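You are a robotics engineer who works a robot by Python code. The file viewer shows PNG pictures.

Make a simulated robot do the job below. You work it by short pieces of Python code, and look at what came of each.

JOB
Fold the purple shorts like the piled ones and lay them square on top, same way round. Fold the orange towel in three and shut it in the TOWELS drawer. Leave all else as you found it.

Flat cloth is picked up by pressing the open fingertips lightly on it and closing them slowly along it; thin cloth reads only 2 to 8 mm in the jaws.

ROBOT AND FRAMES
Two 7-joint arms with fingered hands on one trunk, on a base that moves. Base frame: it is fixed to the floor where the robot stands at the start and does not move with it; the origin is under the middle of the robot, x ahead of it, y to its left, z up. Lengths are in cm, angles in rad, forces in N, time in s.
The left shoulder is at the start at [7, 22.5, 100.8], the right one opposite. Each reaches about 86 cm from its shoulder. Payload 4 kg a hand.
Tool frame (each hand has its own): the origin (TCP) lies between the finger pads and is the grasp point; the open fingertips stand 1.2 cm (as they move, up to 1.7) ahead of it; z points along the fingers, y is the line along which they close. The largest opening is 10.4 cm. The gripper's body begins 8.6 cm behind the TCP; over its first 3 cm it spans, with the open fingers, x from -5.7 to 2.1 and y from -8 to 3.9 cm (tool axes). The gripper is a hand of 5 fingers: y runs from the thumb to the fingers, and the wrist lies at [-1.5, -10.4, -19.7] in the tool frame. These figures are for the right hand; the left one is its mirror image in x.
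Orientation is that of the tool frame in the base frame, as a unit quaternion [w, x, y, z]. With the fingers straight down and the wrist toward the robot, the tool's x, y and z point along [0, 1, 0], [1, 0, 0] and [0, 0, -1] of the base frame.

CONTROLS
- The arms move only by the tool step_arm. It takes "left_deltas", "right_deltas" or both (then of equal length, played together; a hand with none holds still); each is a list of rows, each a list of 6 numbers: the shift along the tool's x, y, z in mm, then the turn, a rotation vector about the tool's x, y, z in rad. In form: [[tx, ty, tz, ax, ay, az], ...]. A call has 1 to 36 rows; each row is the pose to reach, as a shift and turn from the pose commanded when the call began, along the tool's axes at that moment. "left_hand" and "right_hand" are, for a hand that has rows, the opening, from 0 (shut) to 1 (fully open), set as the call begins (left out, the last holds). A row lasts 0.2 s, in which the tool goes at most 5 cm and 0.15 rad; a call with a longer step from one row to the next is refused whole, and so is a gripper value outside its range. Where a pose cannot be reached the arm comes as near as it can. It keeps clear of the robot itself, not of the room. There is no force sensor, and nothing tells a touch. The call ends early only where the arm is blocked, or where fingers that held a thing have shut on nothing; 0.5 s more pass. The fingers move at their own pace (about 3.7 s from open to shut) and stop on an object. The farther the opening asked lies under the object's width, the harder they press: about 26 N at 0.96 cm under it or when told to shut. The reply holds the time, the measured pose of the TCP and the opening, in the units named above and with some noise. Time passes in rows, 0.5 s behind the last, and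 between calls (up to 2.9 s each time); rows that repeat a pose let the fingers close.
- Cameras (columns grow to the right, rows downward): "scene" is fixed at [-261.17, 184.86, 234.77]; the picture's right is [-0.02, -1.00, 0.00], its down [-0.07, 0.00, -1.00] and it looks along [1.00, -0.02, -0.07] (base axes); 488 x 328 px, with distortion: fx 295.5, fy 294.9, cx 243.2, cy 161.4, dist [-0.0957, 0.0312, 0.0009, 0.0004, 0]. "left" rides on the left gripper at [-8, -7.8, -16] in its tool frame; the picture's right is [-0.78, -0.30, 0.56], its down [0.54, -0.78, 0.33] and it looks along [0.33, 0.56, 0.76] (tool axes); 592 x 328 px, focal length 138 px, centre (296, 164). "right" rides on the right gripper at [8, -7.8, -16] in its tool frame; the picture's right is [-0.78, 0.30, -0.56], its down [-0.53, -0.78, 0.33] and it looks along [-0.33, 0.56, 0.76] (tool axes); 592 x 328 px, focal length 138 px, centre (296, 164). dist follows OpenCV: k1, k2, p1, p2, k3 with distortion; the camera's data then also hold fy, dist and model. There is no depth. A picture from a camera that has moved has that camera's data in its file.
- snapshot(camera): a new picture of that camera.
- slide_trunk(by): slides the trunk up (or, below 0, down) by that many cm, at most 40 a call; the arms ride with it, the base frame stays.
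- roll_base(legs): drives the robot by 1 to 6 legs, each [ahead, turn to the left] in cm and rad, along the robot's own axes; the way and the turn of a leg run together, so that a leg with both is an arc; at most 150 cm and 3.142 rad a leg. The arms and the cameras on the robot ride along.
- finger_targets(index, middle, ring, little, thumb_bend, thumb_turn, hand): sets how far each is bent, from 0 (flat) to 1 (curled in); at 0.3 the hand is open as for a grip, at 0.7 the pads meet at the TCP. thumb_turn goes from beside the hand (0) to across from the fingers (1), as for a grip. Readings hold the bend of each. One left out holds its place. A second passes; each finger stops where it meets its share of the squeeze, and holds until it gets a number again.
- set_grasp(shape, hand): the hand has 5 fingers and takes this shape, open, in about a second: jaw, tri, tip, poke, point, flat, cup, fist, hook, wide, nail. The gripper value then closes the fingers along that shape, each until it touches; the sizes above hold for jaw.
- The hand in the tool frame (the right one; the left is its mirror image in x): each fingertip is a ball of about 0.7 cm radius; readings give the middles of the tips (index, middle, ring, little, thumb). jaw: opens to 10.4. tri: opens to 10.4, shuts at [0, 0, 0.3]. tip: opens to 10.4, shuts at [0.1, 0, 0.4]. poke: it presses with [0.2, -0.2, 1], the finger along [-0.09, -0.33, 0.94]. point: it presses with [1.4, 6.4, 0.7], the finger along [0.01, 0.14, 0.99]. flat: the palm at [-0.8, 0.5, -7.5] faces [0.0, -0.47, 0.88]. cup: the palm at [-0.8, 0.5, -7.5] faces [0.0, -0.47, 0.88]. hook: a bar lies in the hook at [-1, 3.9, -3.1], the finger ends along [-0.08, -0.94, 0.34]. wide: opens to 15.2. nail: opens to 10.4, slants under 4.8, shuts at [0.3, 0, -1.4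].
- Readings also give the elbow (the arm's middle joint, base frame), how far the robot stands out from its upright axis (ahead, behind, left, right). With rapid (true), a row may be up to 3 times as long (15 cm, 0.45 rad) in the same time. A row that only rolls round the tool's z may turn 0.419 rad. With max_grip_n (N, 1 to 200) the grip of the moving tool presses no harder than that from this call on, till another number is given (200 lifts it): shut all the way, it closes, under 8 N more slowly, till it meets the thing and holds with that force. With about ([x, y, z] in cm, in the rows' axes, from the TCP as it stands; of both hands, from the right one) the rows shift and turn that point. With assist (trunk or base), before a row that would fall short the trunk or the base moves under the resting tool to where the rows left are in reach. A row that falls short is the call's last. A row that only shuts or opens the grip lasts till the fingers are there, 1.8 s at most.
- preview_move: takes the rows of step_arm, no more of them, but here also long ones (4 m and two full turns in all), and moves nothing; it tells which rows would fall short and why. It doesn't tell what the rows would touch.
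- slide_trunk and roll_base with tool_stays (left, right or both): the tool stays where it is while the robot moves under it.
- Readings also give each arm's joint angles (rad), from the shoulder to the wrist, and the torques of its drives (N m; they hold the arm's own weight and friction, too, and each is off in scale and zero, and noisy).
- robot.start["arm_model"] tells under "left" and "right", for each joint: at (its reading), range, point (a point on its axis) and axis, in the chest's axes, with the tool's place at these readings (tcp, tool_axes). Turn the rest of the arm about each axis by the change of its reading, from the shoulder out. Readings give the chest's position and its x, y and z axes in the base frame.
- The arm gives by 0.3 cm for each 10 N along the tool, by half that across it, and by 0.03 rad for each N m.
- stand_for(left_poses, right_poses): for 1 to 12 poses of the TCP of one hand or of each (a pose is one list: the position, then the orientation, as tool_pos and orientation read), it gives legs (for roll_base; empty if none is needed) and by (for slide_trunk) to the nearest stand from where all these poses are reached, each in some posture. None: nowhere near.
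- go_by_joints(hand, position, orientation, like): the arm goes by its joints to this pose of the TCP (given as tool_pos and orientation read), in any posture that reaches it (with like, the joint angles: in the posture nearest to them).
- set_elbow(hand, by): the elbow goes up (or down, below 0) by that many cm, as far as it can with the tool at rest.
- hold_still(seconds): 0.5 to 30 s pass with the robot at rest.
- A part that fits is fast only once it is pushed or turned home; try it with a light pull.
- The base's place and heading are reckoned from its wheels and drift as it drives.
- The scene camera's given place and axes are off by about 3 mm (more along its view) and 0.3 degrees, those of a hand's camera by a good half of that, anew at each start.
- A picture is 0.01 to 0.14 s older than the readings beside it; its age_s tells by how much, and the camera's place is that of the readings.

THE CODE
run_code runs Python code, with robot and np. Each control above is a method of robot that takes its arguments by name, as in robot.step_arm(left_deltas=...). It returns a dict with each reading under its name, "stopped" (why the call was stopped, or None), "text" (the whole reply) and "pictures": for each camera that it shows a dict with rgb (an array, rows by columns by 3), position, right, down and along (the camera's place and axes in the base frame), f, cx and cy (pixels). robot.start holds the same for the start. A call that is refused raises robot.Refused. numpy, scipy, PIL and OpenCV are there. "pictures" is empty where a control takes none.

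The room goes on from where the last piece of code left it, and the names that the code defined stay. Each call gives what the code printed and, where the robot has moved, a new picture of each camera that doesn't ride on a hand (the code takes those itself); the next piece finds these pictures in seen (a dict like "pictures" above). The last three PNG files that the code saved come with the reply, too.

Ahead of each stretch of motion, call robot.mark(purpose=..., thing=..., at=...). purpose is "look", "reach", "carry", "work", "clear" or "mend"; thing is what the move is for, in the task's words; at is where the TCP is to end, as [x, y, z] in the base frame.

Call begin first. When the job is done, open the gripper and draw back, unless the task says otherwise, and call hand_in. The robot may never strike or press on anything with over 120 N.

Request:
begin()

```text
The code runs in /workdir/runs/start0.
time_s: 0.0
left_tool_pos: [60.74, 16.17, 84.56]
left_orientation: [0.0, 0.707, 0.707, 0.0]
left_width: 10.36
left_shape: jaw
left_bend: [0.3, 0.3, 0.3, 0.3, 0.3, 0.97]
left_fingertips: [[-0.59, 5.84, 0.27], [1.08, 5.84, 0.43], [2.79, 6.01, 0.01], [4.28, 5.7, -1.88], [-0.01, -5.93, 0.16]]
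left_joint angles: [1.199, 0.625, -0.953, 1.768, 0.799, -1.607, 0.869]
left_joint torques: [16.29, 0.02, 6.09, 0.52, -0.67, 0.6, -0.07]
left_elbow: [33.3, 40.5, 91.8]
right_tool_pos: [42.53, -30.93, 85.83]
right_orientation: [0.0, 0.707, 0.707, 0.0]
right_width: 10.36
right_shape: jaw
right_bend: [0.3, 0.3, 0.3, 0.3, 0.3, 0.97]
right_fingertips: [[0.6, 5.77, 0.25], [-1.06, 5.96, 0.41], [-2.77, 5.93, -0.02], [-4.34, 5.67, -1.89], [-0.01, -6.0, 0.09]]
right_joint angles: [0.538, 1.318, -0.246, 2.386, -2.002, 1.52, -2.297]
right_joint torques: [7.69, 7.23, 9.17, 0.05, -0.7, -0.83, -0.04]
right_elbow: [13.1, -54.3, 94.3]
trunk travel left (down, up): [-50.3, 43.7]
robot x, y, heading: [0.01, -0.0, -0.002]
stands out: [68.0, 27.0, 48.0, 62.0]
chest position: [0.02, -0.01, 100.82]
chest axes: [[1.0, 0.0, -0.0002], [0.0, 1.0, 0.0001], [0.0002, -0.0001, 1.0]]
at 0 s; pictures: scene
```

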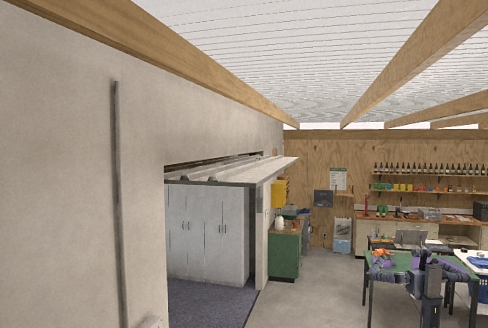

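```python
from PIL import Image
import cv2, json
print(robot.start.keys())
def snap(c):
    r=robot.snapshot(camera=c)
    return r['pictures'][c]
def save(p,name,s=2,crop=None):
    im=Image.fromarray(p['rgb'])
    if crop: im=im.crop(crop)
    im.resize((int(im.width*s),int(im.height*s)),Image.LANCZOS).save(name)
S=snap('scene');L=snap('left');R=snap('right')
for p in (S,L,R): print({k:v for k,v in p.items() if k!='rgb'})
save(S,'s.png',7,(338,208,488,328));save(L,'l.png');save(R,'r.png')
print(robot.start['arm_model'])
```

```text
dict_keys(['stopped', 'text', 'time_s', 'left_tool_pos', 'left_orientation', 'left_width', 'left_shape', 'left_bend', 'left_fingertips', 'left_joint angles', 'left_joint torques', 'left_elbow', 'right_tool_pos', 'right_orientation', 'right_width', 'right_shape', 'right_bend', 'right_fingertips', 'right_joint angles', 'right_joint torques', 'right_elbow', 'trunk travel left (down, up)', 'robot x, y, heading', 'stands out', 'chest position', 'chest axes', 'pictures', 'arm_model'])
{'position': array([-261.17,  184.86,  234.77]), 'right': array([-0.0233, -0.9997,  0.    ]), 'down': array([-0.0676,  0.0016, -0.9977]), 'along': array([ 0.9974, -0.0233, -0.0676]), 'f': 295.5, 'cx': 243.2, 'cy': 161.4, 'fy': 294.9, 'dist': array([-0.0957,  0.0312,  0.0009,  0.0004,  0.    ]), 'model': 'radial', 'age_s': 0.044}
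{'position': array([ 52.98,   8.1 , 100.56]), 'right': array([-0.297 , -0.7748, -0.558 ]), 'down': array([-0.7759,  0.5365, -0.3319]), 'along': array([ 0.5566,  0.3345, -0.7605]), 'f': 138.1, 'cx': 296.0, 'cy': 164.0, 'age_s': 0.038}
{'position': array([ 34.78, -22.88, 101.82]), 'right': array([ 0.2941, -0.7771,  0.5563]), 'down': array([-0.7773, -0.5333, -0.3339]), 'along': array([ 0.5562, -0.3342, -0.7609]), 'f': 138.1, 'cx': 296.0, 'cy': 164.0, 'age_s': 0.033}
{'left': {'at': [1.19887, 0.62396, -0.95365, 1.76802, 0.79936, -1.60675, 0.86865], 'range': [[-1.15192, 2.96706], [-0.40143, 2.56563], [-2.56563, 2.56563], [0.03491, 2.51327], [-2.86234, 2.86234], [-2.00713, 2.00713], [-3.00197, 3.00197]], 'point': [[6.98, 15.51, 0.01], [6.98, 22.51, 0.01], [14.47, 28.29, -2.91], [33.24, 40.46, -8.99], [39.88, 33.78, -5.29], [50.28, 17.68, 3.5], [53.59, 17.68, -0.9]], 'axis': [[0.0, -1.0, 0.0001], [0.3633, 0.0001, 0.9317], [-0.7561, -0.5843, 0.2948], [0.0188, -0.4697, -0.8826], [-0.4934, 0.7634, -0.4168], [-0.6104, -0.6453, -0.4594], [-0.6016, 0.0003, 0.7988]], 'slides': [False, False, False, False, False, False, False], 'tcp': [60.72, 16.18, -16.23], 'tool_axes': [[0.0007, 1.0, 0.0002], [1.0, -0.0007, -0.0003], [-0.0003, 0.0002, -1.0]]}, 'right': {'at': [0.53774, 1.31755, -0.24539, 2.38674, -2.00242, 1.52071, -2.29633], 'range': [[-1.15192, 2.96706], [-0.40143, 2.56563], [-2.56563, 2.56563], [0.03491, 2.51327], [-2.86234, 2.86234], [-2.00713, 2.00713], [-3.00197, 3.00197]], 'point': [[6.98, -15.49, 0.01], [6.98, -22.49, 0.01], [8.26, -32.08, -2.12], [13.13, -54.32, -6.5], [20.25, -48.15, -2.81], [32.05, -32.4, 4.76], [35.36, -32.41, 0.37]], 'axis': [[0.0, -1.0, 0.0001], [-0.8588, 0.0, -0.5124], [0.1284, -0.9681, -0.2151], [-0.2725, -0.243, 0.9309], [0.5598, 0.7469, 0.3589], [-0.5967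, 0.6639, -0.4508], [0.6023, -0.0008, -0.7983]], 'slides': [False, False, False, False, False, False, False], 'tcp': [42.51, -30.92, -14.96], 'tool_axes': [[0.0008, 1.0, -0.0004], [1.0, -0.0008, 0.0006], [0.0006, -0.0004, -1.0]]}}
at 0 s; pictures: s.png, l.png, r.png
```

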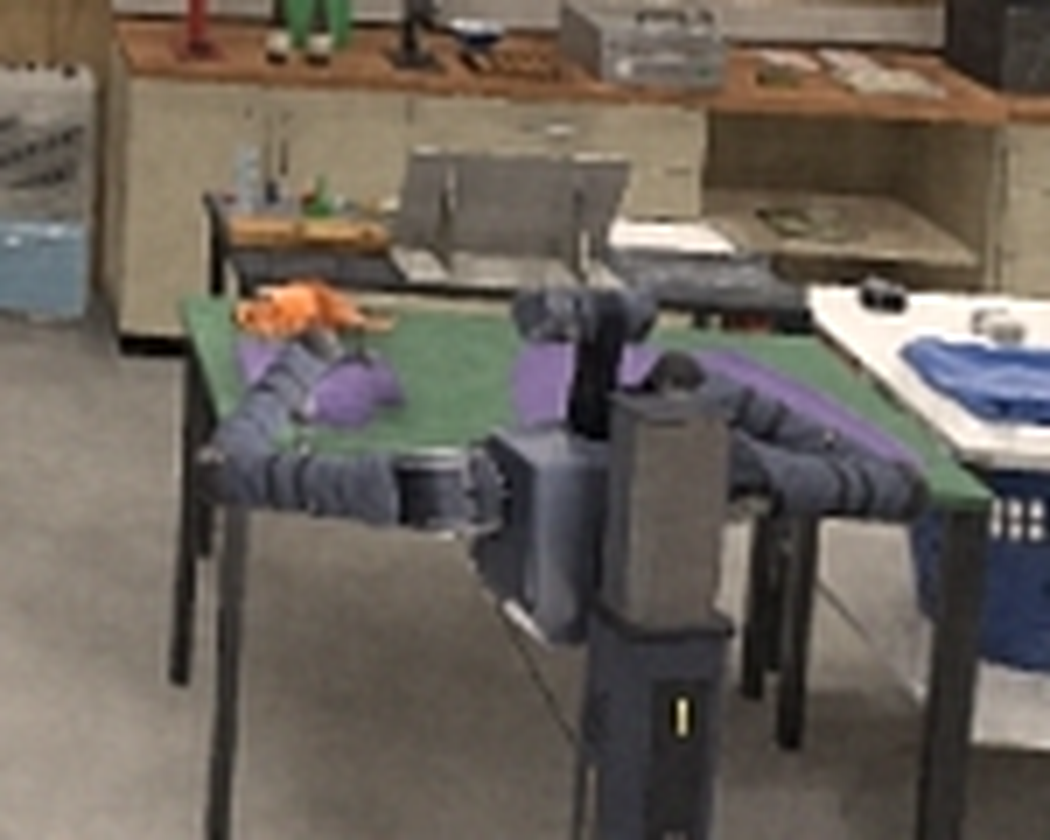

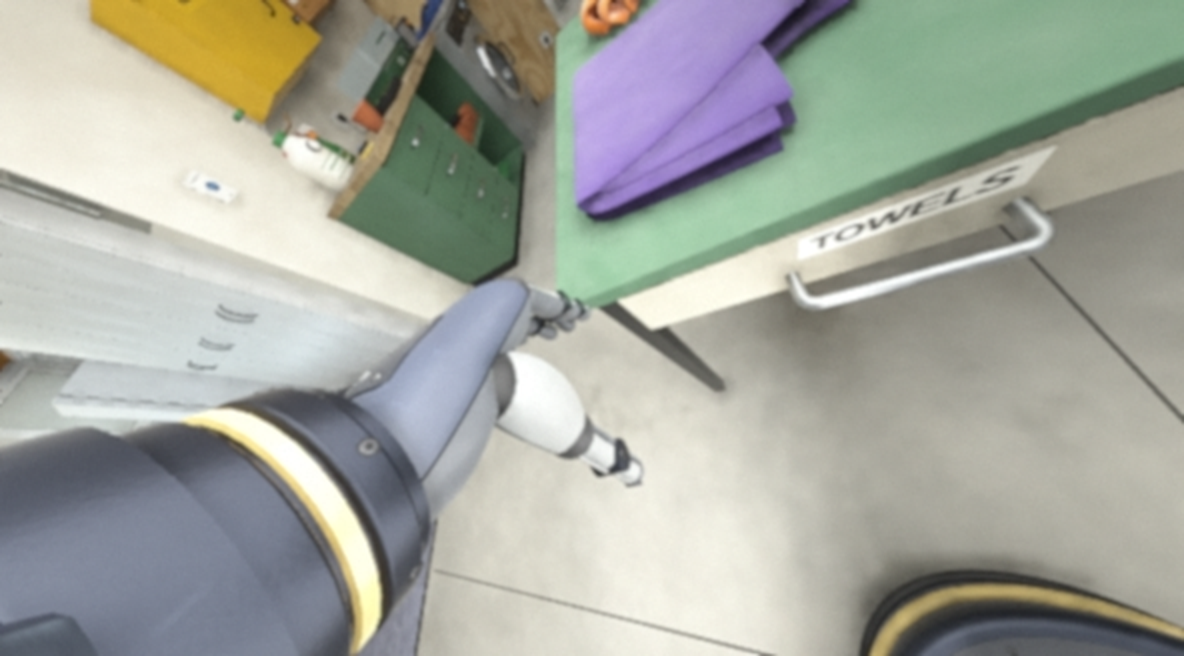

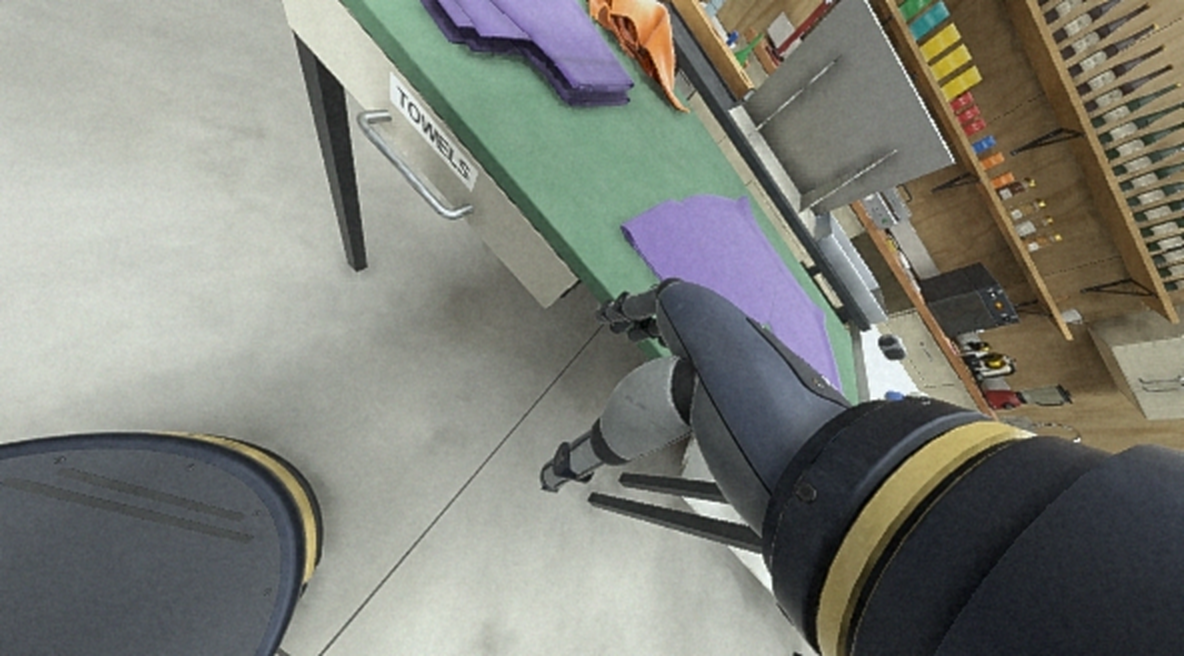

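```python
from scipy.spatial.transform import Rotation as Rot, Slerp
np.set_printoptions(precision=2,suppress=True,linewidth=150)
def ray(p,u,v):
    if 'dist' in p and p.get('dist') is not None:
        K=np.array([[p['f'],0,p['cx']],[0,p.get('fy',p['f']),p['cy']],[0,0,1.]])
        x,y=cv2.undistortPoints(np.array([[[u,v]]],float),K,np.array(p['dist'],float))[0,0]
    else: x,y=(u-p['cx'])/p['f'],(v-p['cy'])/p['f']
    d=p['along']+x*p['right']+y*p['down']
    return np.array(p['position'],float),d/np.linalg.norm(d)
def onz(p,u,v,z):
    o,d=ray(p,u,v); return o+d*(z-o[2])/d[2]
def tri(*obs):
    A=np.zeros((3,3));b=np.zeros(3);rs=[]
    for p,u,v in obs:
        o,d=ray(p,u,v);M=np.eye(3)-np.outer(d,d);A+=M;b+=M@o;rs.append((o,M))
    X=np.linalg.solve(A,b)
    return X,[round(float(np.linalg.norm(M@(X-o))),2) for o,M in rs]
def proj(p,X):
    X=np.asarray(X,float);D=X-p['position']
    z=D@p['along'];x=D@p['right']/z;y=D@p['down']/z
    if p.get('dist') is not None:
        k1,k2,p1,p2,k3=p['dist'];r2=x*x+y*y;g=1+k1*r2+k2*r2*r2+k3*r2**3
        x,y=x*g+2*p1*x*y+p2*(r2+2*x*x),y*g+p1*(r2+2*y*y)+2*p2*x*y
    return np.stack([p['cx']+p['f']*x,p['cy']+p.get('fy',p['f'])*y,z],-1)
def ortho(p,z,xr,yr,s=8,name=None,grid=10):
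    # picture: up = +x, left = +y
    xs=np.arange(xr[1],xr[0],-1/s);ys=np.arange(yr[1],yr[0],-1/s)
    X,Y=np.meshgrid(xs,ys,indexing='ij');P=np.stack([X,Y,np.full_like(X,z)],-1)
    q=proj(p,P);bad=q[...,2]<=0
    mx=q[...,0].astype(np.float32);my=q[...,1].astype(np.float32);mx[bad]=-9;my[bad]=-9
    im=cv2.remap(np.ascontiguousarray(p['rgb']),mx,my,cv2.INTER_CUBIC)
    if grid:
        ov=im.copy()
        for x in range(int(np.ceil(xr[0]/grid)*grid),int(xr[1])+1,grid):
            r=int((xr[1]-x)*s);cv2.line(ov,(0,r),(im.shape[1],r),(255,255,255),1);cv2.putText(im,str(x),(2,r-2),0,0.45,(255,255,0),1);cv2.putText(ov,str(x),(2,r-2),0,0.45,(255,255,0),1)
        for y in range(int(np.ceil(yr[0]/grid)*grid),int(yr[1])+1,grid):
            c=int((yr[1]-y)*s);cv2.line(ov,(c,0),(c,im.shape[0]),(255,255,255),1);cv2.putText(im,str(y),(c+2,12),0,0.45,(255,255,0),1);cv2.putText(ov,str(y),(c+2,12),0,0.45,(255,255,0),1)
        im=cv2.addWeighted(im,0.7,ov,0.3,0)
    if name: Image.fromarray(im).save(name)
    return im
for a,b in [((797,241),(390,71)),((1057,146),(477,165)),((1021,193),(472,191)),((799,259),(390,101)),((650,329),(295,31)),((793,277),(385,115)),((1018,205),(468,210)),((722,388),(358,268)),((806,303),(361,119)),((1043,234),(450,215))]:
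    print(tri((L,a[0]/2,a[1]/2),(R,b[0]/2,b[1]/2)))
print(tri((R,686/2,110/2),(S,338+392/7,208+325/7)))
print(tri((L,556/2,38/2),(S,338+183/7,208+300/7)))
print(tri((R,860/2,335/2),(S,338+820/7,208+335/7)))
save(L,'l.png',4,(250,0,592,200));save(R,'r.png',4,(130,0,470,210))
```

```text
(array([66.2 , -1.22, 76.39]), [0.11, 0.11])
(array([ 62.32, -13.31,  76.91]), [0.3, 0.3])
(array([ 62.29, -13.55,  72.99]), [0.42, 0.42])
(array([66.13, -1.37, 73.25]), [0.01, 0.01])
(array([72.03, 14.65, 66.92]), [0.24, 0.24])
(array([66.03, -0.75, 70.95]), [0.09, 0.09])
(array([ 61.96, -14.18,  70.66]), [0.03, 0.03])
(array([76.04, 15.8 ,  0.38]), [0.4, 0.4])
(array([63.22,  0.01, 70.87]), [0.11, 0.11])
(array([ 59.42, -13.2 ,  70.76]), [0.02, 0.02])
(array([123.93, -34.99,  79.12]), [1.12, 1.12])
(array([142.48,   0.3 ,  78.19]), [0.88, 0.88])
(array([  95.67, -104.68,   84.63]), [0.18, 0.18])
at 0 s; pictures: l.png, r.png
```

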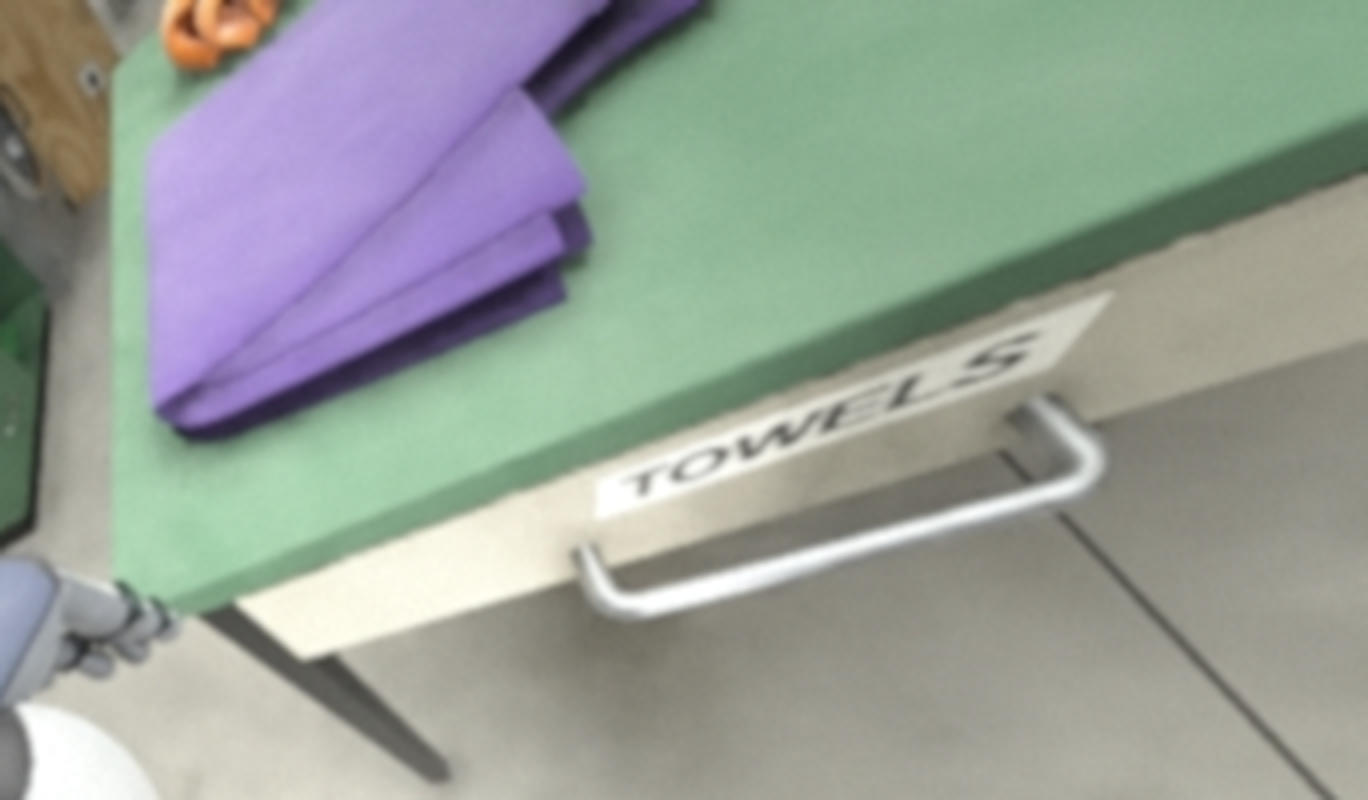

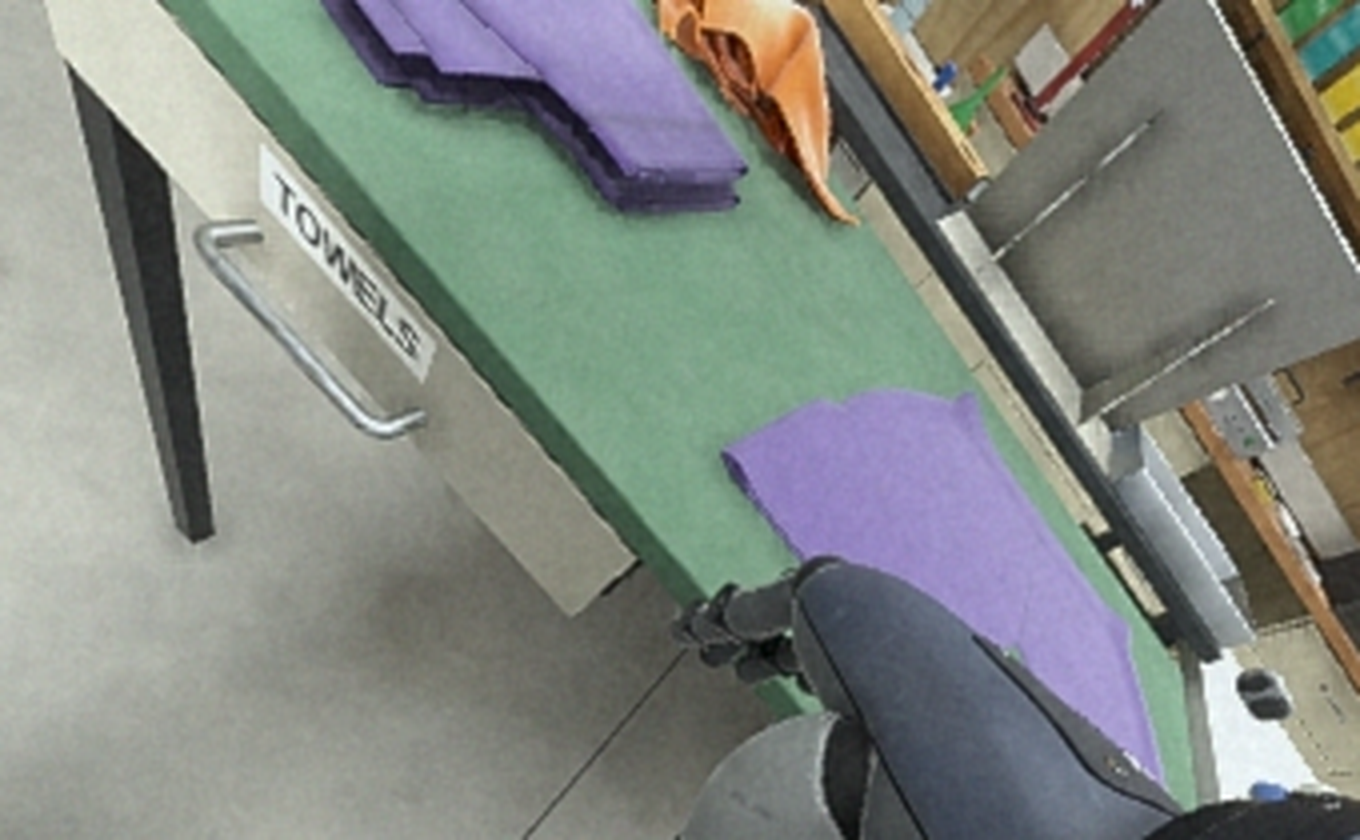

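```python
def l4(u,v): return (L,250+u/4,v/4)
def r4(u,v): return (R,130+u/4,v/4)
for z in (78,79,80,81,82):
    a=onz(*l4(400,500),z);b=onz(*l4(1368,108),z);c=onz(*r4(180,0),z);d=onz(*r4(700,590),z)
    n=np.array([(b-a)[1],-(b-a)[0],0]);n/=np.linalg.norm(n)
    print(z,a,b,c,d,n,(c-a)@n,(d-a)@n)
print(tri(l4(585,185),r4(437,72)),tri(l4(522,88),r4(540,78)),tri(l4(565,297),r4(380,85)),tri(l4(563,252),r4(392,52)))
a=ortho(L,80,(30,160),(-120,40),6);b=ortho(R,80,(30,160),(-120,40),6,'b.png');c=ortho(S,80,(10,160),(-160,40),6,'c.png');Image.fromarray(a).save('a.png')
```

```text
78 [69.79  5.04 78.  ] [ 62.54 -17.66  78.  ] [68.94  4.53 78.  ] [ 58.03 -34.05  78.  ] [-0.95  0.3   0.  ] 0.65571222082855 -0.6825138744185965
79 [69.05  5.18 79.  ] [ 62.12 -16.52  79.  ] [67.51  3.37 79.  ] [ 57.05 -33.58  79.  ] [-0.95  0.3   0.  ] 0.9205919751337642 -0.361453343654633
80 [68.3   5.31 80.  ] [ 61.69 -15.38  80.  ] [66.07  2.22 80.  ] [ 56.07 -33.11  80.  ] [-0.95  0.3   0.  ] 1.1854717294389923 -0.0403928128906719
81 [67.56  5.45 81.  ] [ 61.27 -14.24  81.  ] [64.64  1.07 81.  ] [ 55.1  -32.64  81.  ] [-0.95  0.3   0.  ] 1.45035148374422 0.2806677178732826
82 [66.81  5.58 82.  ] [ 60.85 -13.1   82.  ] [63.2  -0.08 82.  ] [ 54.12 -32.17  82.  ] [-0.95  0.3   0.  ] 1.7152312380494374 0.6017282486372588
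(array([73.58, -5.99, 82.29]), [0.11, 0.11]) (array([81.3 , -8.59, 82.45]), [0.22, 0.22]) (array([71.79, -3.95, 80.24]), [0.08, 0.08]) (array([72.11, -4.15, 81.93]), [0.07, 0.07])
at 0 s; pictures: b.png, c.png, a.png
```

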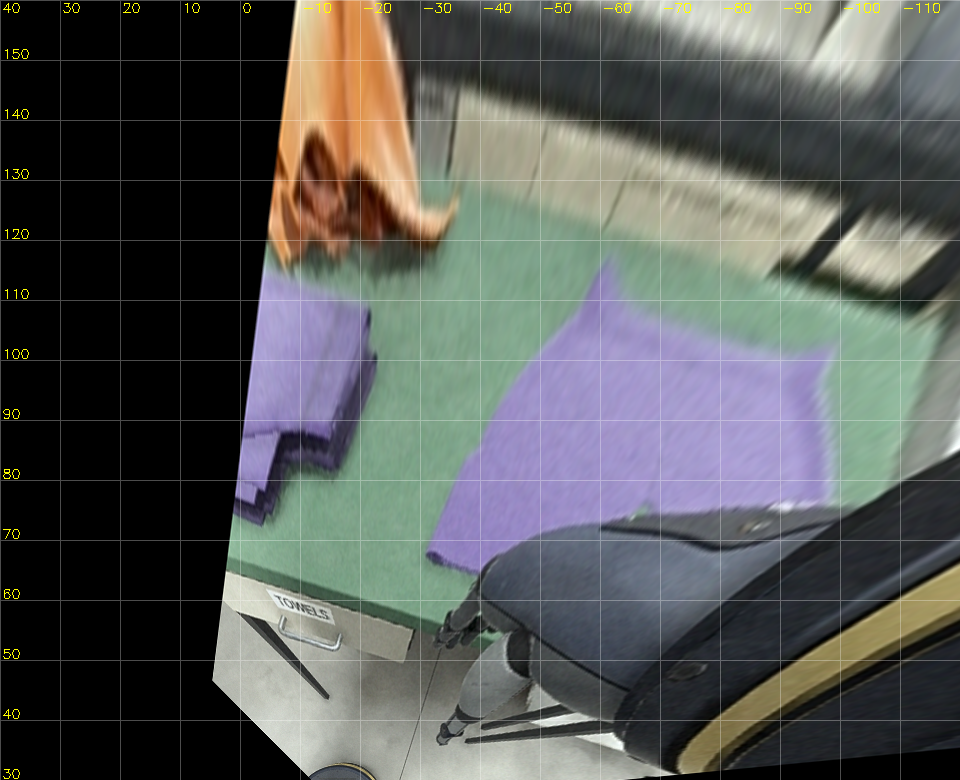

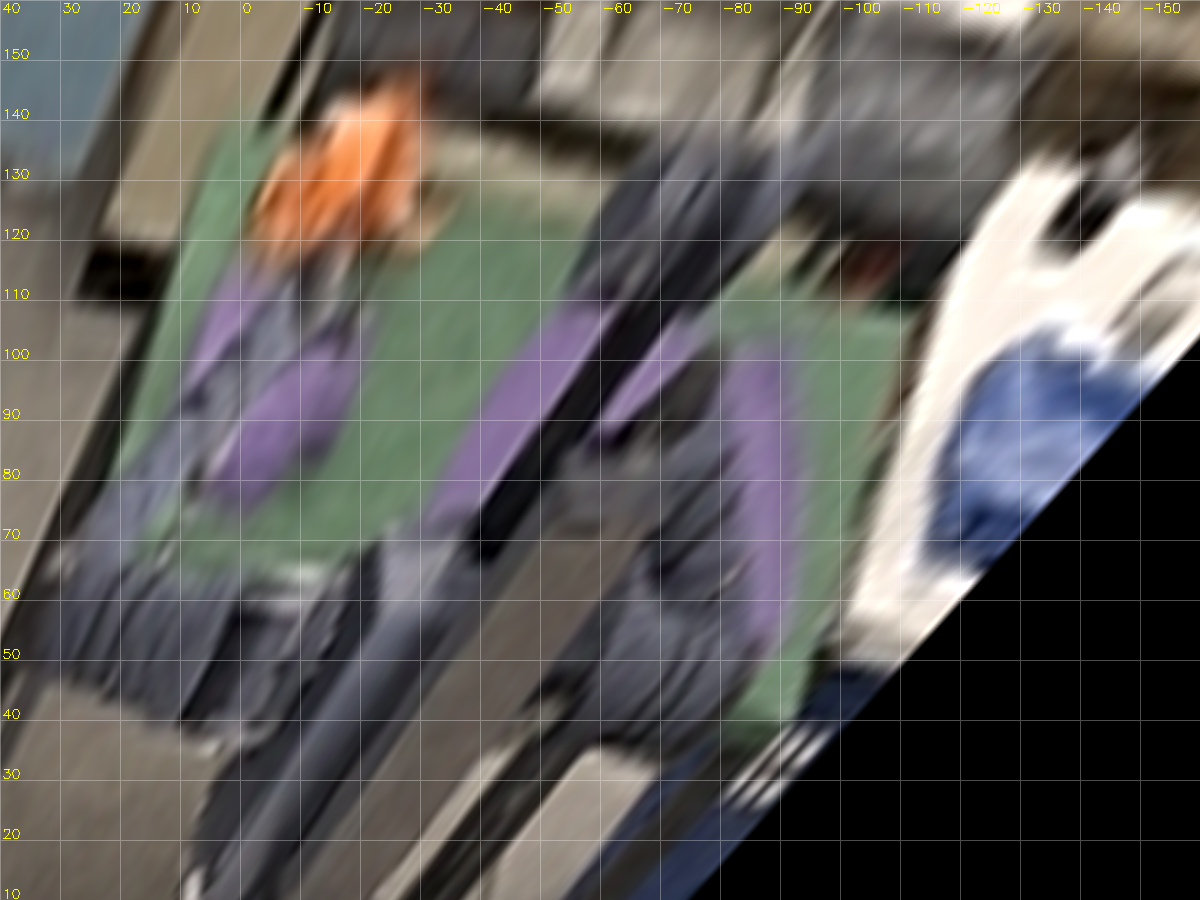

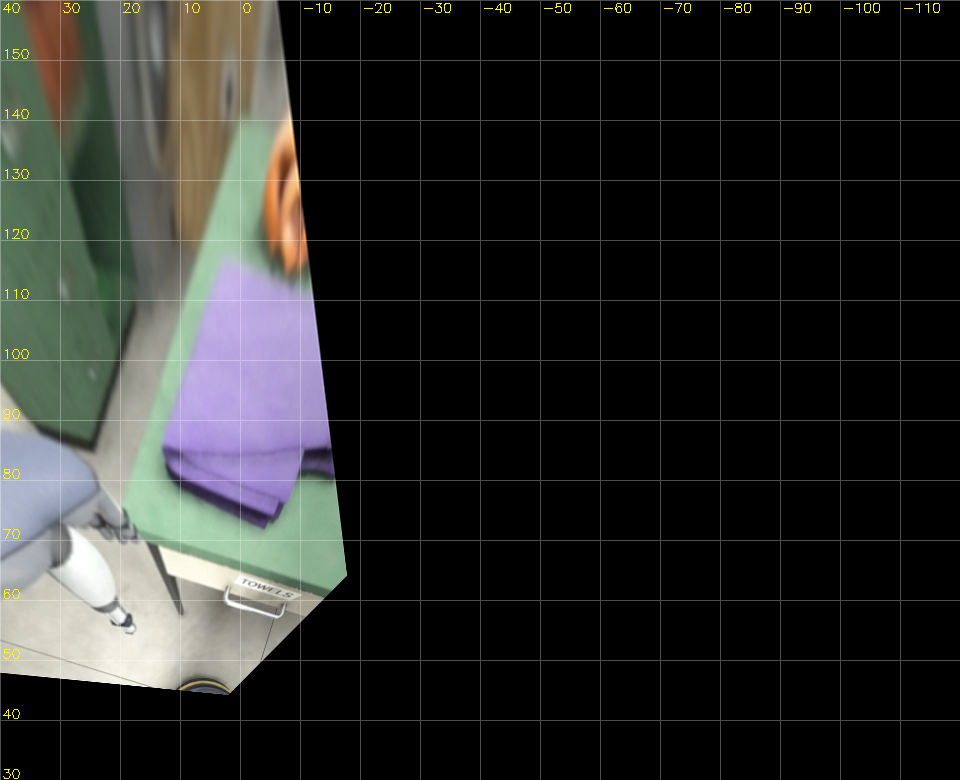

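```python
robot.mark(purpose="reach",thing="purple shorts",at=[60.7,16.2,106.6])
st=robot.slide_trunk(by=22)
print(st['text'])
L1=snap('left');R1=snap('right')
save(L1,'l.png');save(R1,'r.png')
ortho(R1,80,(30,160),(-120,40),7,'b.png');
```

```text
time_s: 3.3
left_tool_pos: [60.8, 16.15, 106.48]
left_orientation: [-0.001, 0.707, 0.707, -0.001]
left_width: 10.36
left_shape: jaw
left_bend: [0.3, 0.3, 0.3, 0.3, 0.3, 0.97]
left_fingertips: [[-0.59, 5.84, 0.27], [1.08, 5.84, 0.43], [2.79, 6.01, 0.01], [4.28, 5.7, -1.88], [-0.01, -5.93, 0.16]]
left_joint angles: [1.197, 0.623, -0.953, 1.766, 0.798, -1.607, 0.867]
left_joint torques: [16.54, -0.48, 5.91, -0.06, -0.46, 0.45, -0.09]
left_elbow: [33.3, 40.4, 113.7]
right_tool_pos: [42.56, -30.94, 107.79]
right_orientation: [0.0, 0.708, 0.706, 0.0]
right_width: 10.36
right_shape: jaw
right_bend: [0.3, 0.3, 0.3, 0.3, 0.3, 0.97]
right_fingertips: [[0.6, 5.77, 0.25], [-1.06, 5.96, 0.41], [-2.77, 5.93, -0.02], [-4.34, 5.67, -1.89], [-0.01, -6.0, 0.09]]
right_joint angles: [0.539, 1.319, -0.248, 2.386, -2.002, 1.52, -2.295]
right_joint torques: [8.16, 7.29, 9.39, -0.04, -0.58, -0.67, -0.08]
right_elbow: [13.11, -54.3, 116.3]
trunk travel left (down, up): [-72.3, 21.7]
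robot x, y, heading: [0.01, -0.0, -0.002]
stands out: [68.0, 27.0, 48.0, 62.0]
chest position: [0.06, -0.02, 122.77]
chest axes: [[1.0, 0.0, -0.0005], [0.0, 1.0, 0.0001], [0.0005, -0.0001, 1.0]]
at 3 s; pictures: scene, l.png, r.png, b.png
```

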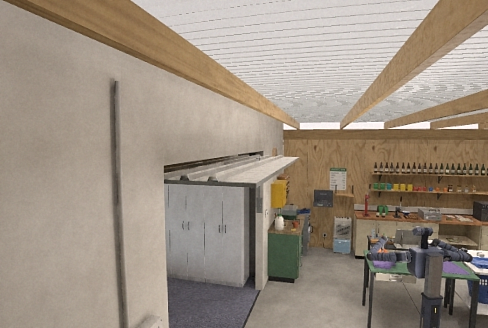

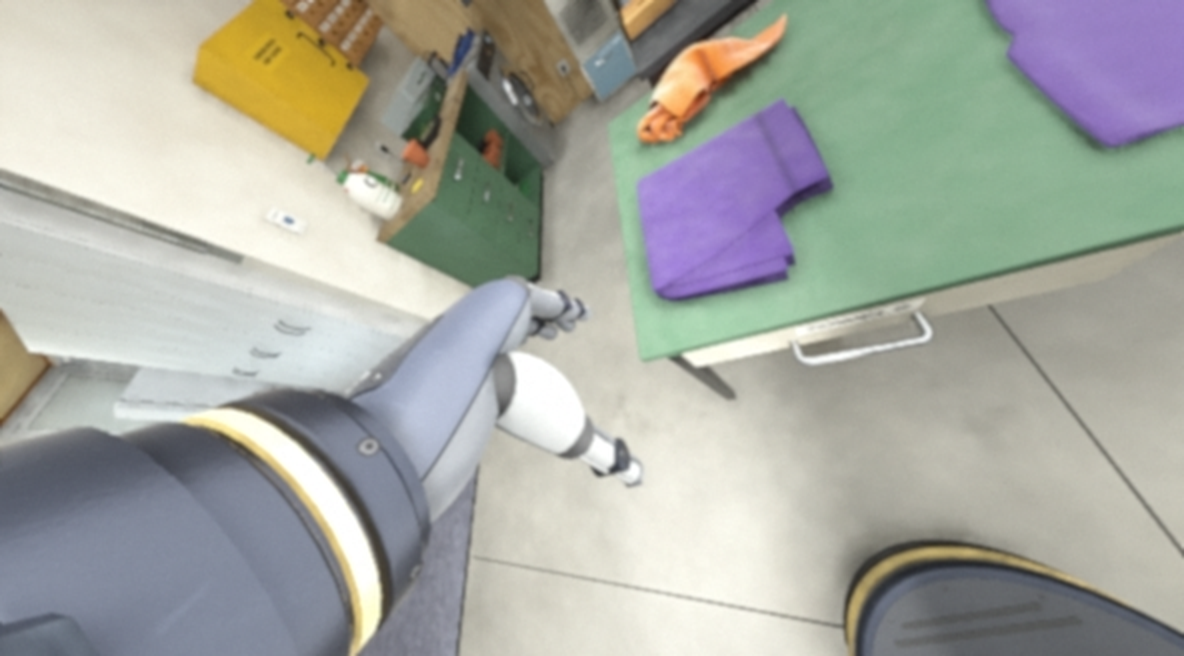

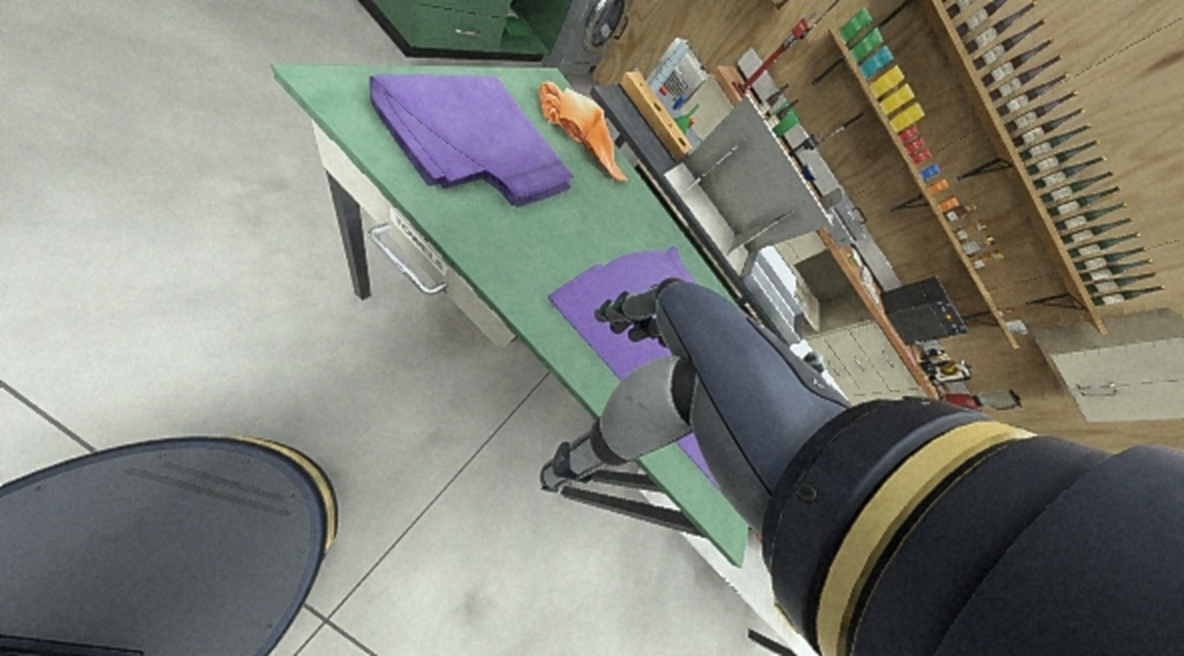

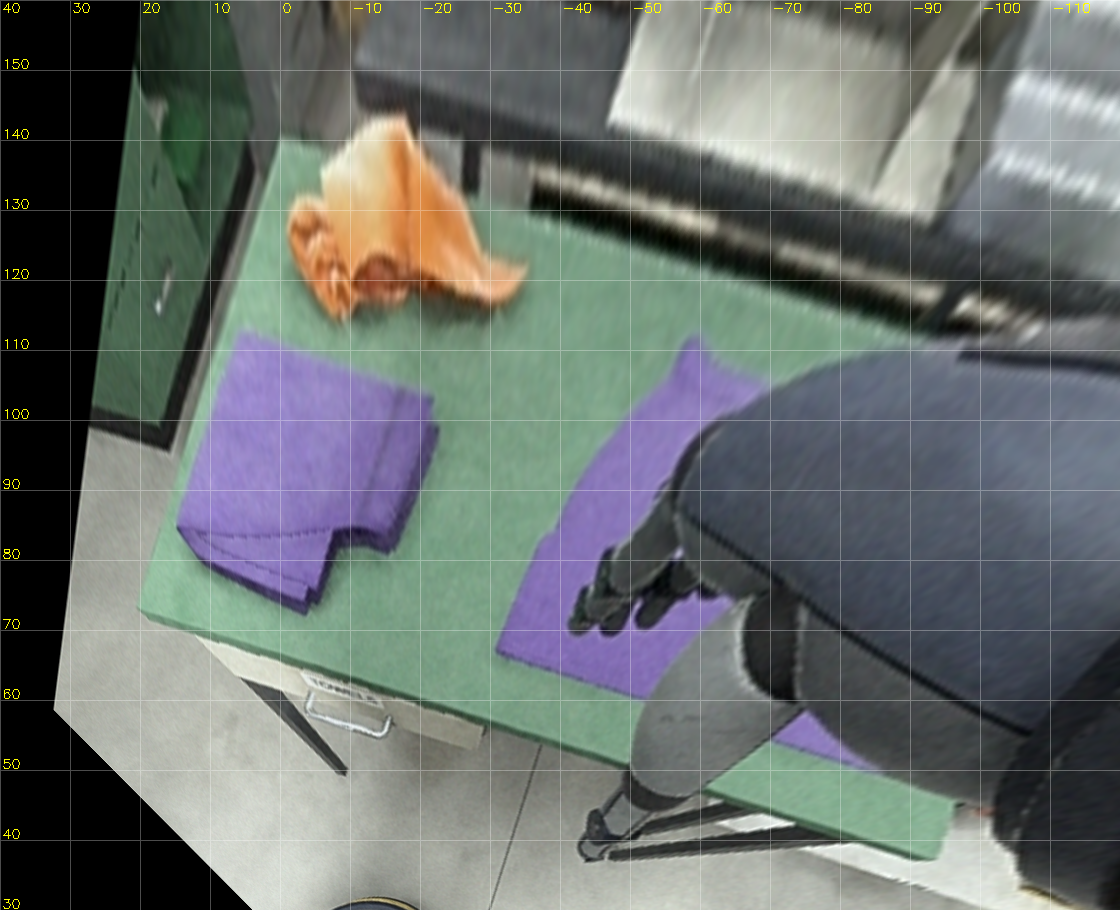

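```python
def snapn(c,n=6):
    ps=[snap(c) for _ in range(n)];p=dict(ps[-1]);p['rgb']=np.mean([q['rgb'].astype(float) for q in ps],0).round().astype(np.uint8);return p
L1=snapn('left');R1=snapn('right')
print(tri((L1,641/2,359/2),(R1,273/2,66/2)),tri((L1,610/2,122/2),(R1,560/2,69/2),(L,278,19)))
print(onz(R1,741/2,565/2,79.7),onz(R1,273/2,66/2,79.7))
save(L1,'l.png',8,(305,0,430,160));save(R1,'r.png',8,(175,25,325,115))
```

```text
(array([72.94, 20.18, 80.02]), [0.2, 0.2]) (array([142.45,  -0.67,  79.03]), [0.75, 0.56, 0.66])
[ 37.6  -94.33  79.7 ] [73.44 20.45 79.7 ]
at 3 s; pictures: l.png, r.png
```

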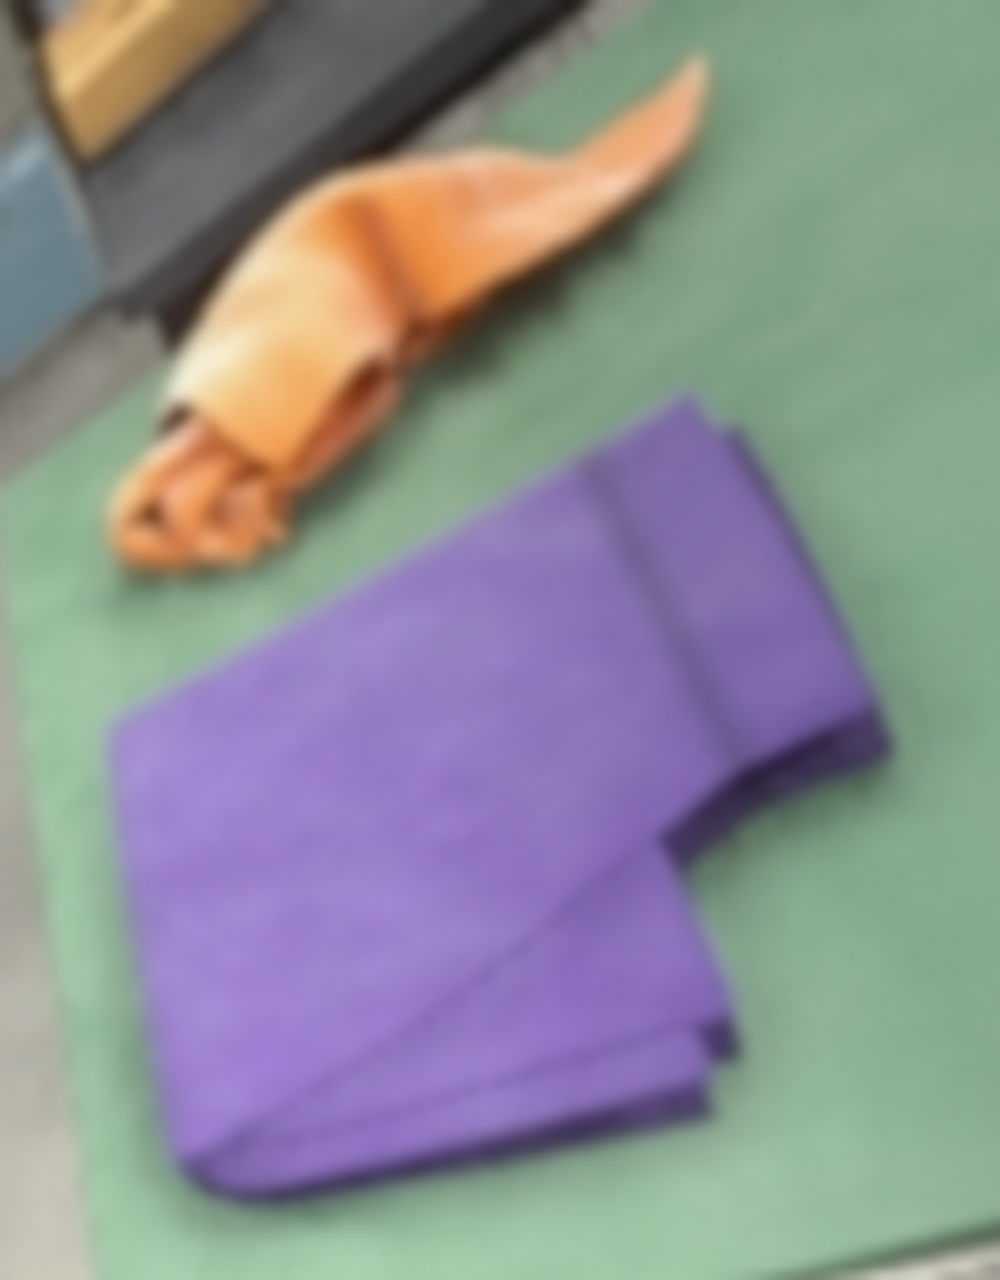

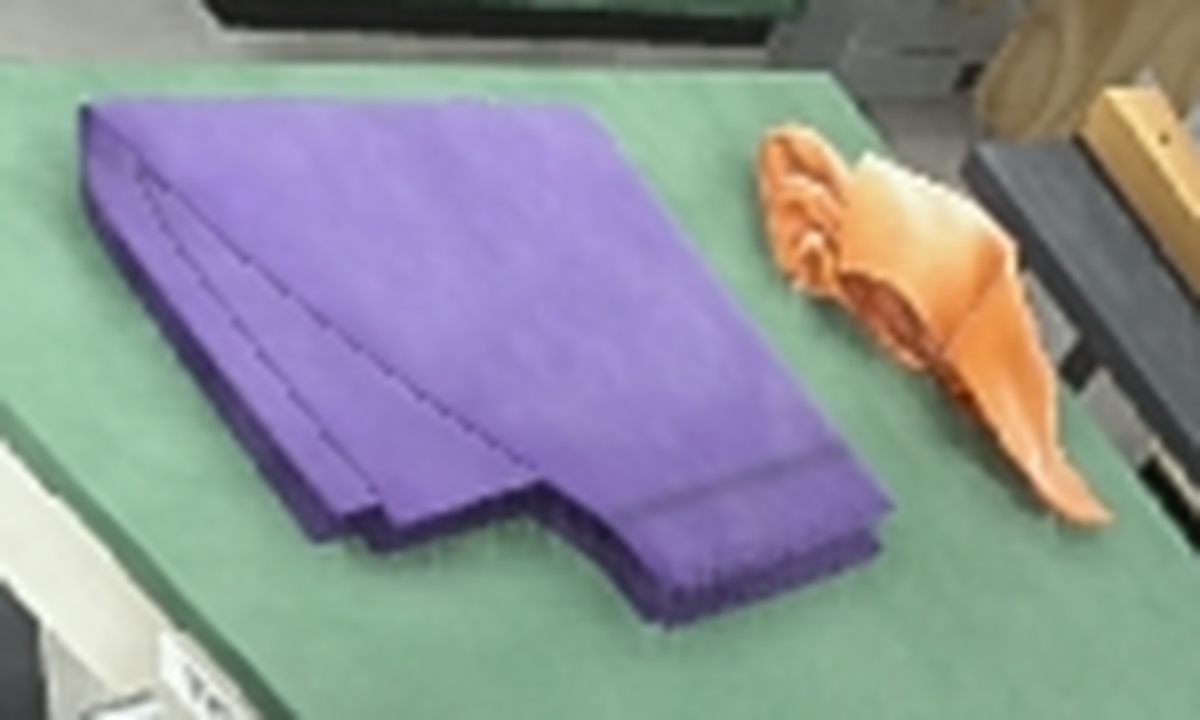

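```python
TH=-0.30
RT=Rot.from_euler('z',TH).as_matrix()   # table->base
def T(p):  # camera into the table frame
    q=dict(p)
    for k in ('position','right','down','along'): q[k]=RT.T@np.array(p[k],float)
    return q
def toB(x): return RT@np.asarray(x,float)
def toT(x): return RT.T@np.asarray(x,float)
def l8(u,v): return (T(L1),305+u/8-.5,v/8-.5)
def r8(u,v): return (T(R1),175+u/8-.5,25+v/8-.5)
for n,a,b in [('waist far',(692,393),(893,510)),('waist near',(872,700),(672,597)),('crease far',(112,725),(590,103)),('crease near',(185,1165),(88,108)),('hem top',(730,1012),(395,527)),('hem 2',(708,1075),(340,515)),('notch',(662,838),(540,480)),('hem low',(712,1115),(318,543)),('waist low near',(893,752),(660,628)),('towel tip',(703,57),(1112,519)),('towel corner',(280,474),(840,268)),('towel c2',(190,400),(866,152))]:
    print(n,tri(l8(*a),r8(*b)))
print(toT([73,20.2,80]),toT([37.6,-94.3,80]),toT([141,0,80]))
a=ortho(T(L1),82,(60,140),(-10,50),10);b=ortho(T(R1),82,(60,140),(-10,50),10);Image.fromarray(np.hstack([a,b])).save('a.png')
a=ortho(T(R),80.3,(55,140),(-85,5),8);b=ortho(T(R1),80.3,(55,140),(-85,5),8);Image.fromarray(np.hstack([a,b])).save('b.png')
```

```text
waist far (array([101.55,   8.43,  82.16]), [0.0, 0.0])
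waist near (array([82.36,  8.86, 82.06]), [0.05, 0.05])
crease far (array([101.15,  34.87,  83.42]), [0.27, 0.27])
crease near (array([73.76, 35.3 , 83.2 ]), [0.16, 0.16])
hem top (array([72.33, 16.19, 82.05]), [0.08, 0.08])
hem 2 (array([70.51, 17.4 , 81.92]), [0.06, 0.06])
notch (array([80.  , 15.91, 82.71]), [0.03, 0.03])
hem low (array([69.76, 17.54, 80.41]), [0.05, 0.05])
waist low near (array([81.53,  8.44, 80.42]), [0.23, 0.23])
towel tip (array([122.59,   1.6 ,  82.05]), [0.0, 0.0])
towel corner (array([113.28,  23.81,  82.36]), [0.22, 0.22])
towel c2 (array([115.17,  26.58,  87.41]), [0.26, 0.26])
[63.77 40.87 80.  ] [ 63.79 -78.98  80.  ] [134.7   41.67  80.  ]
at 3 s; pictures: a.png, b.png
```

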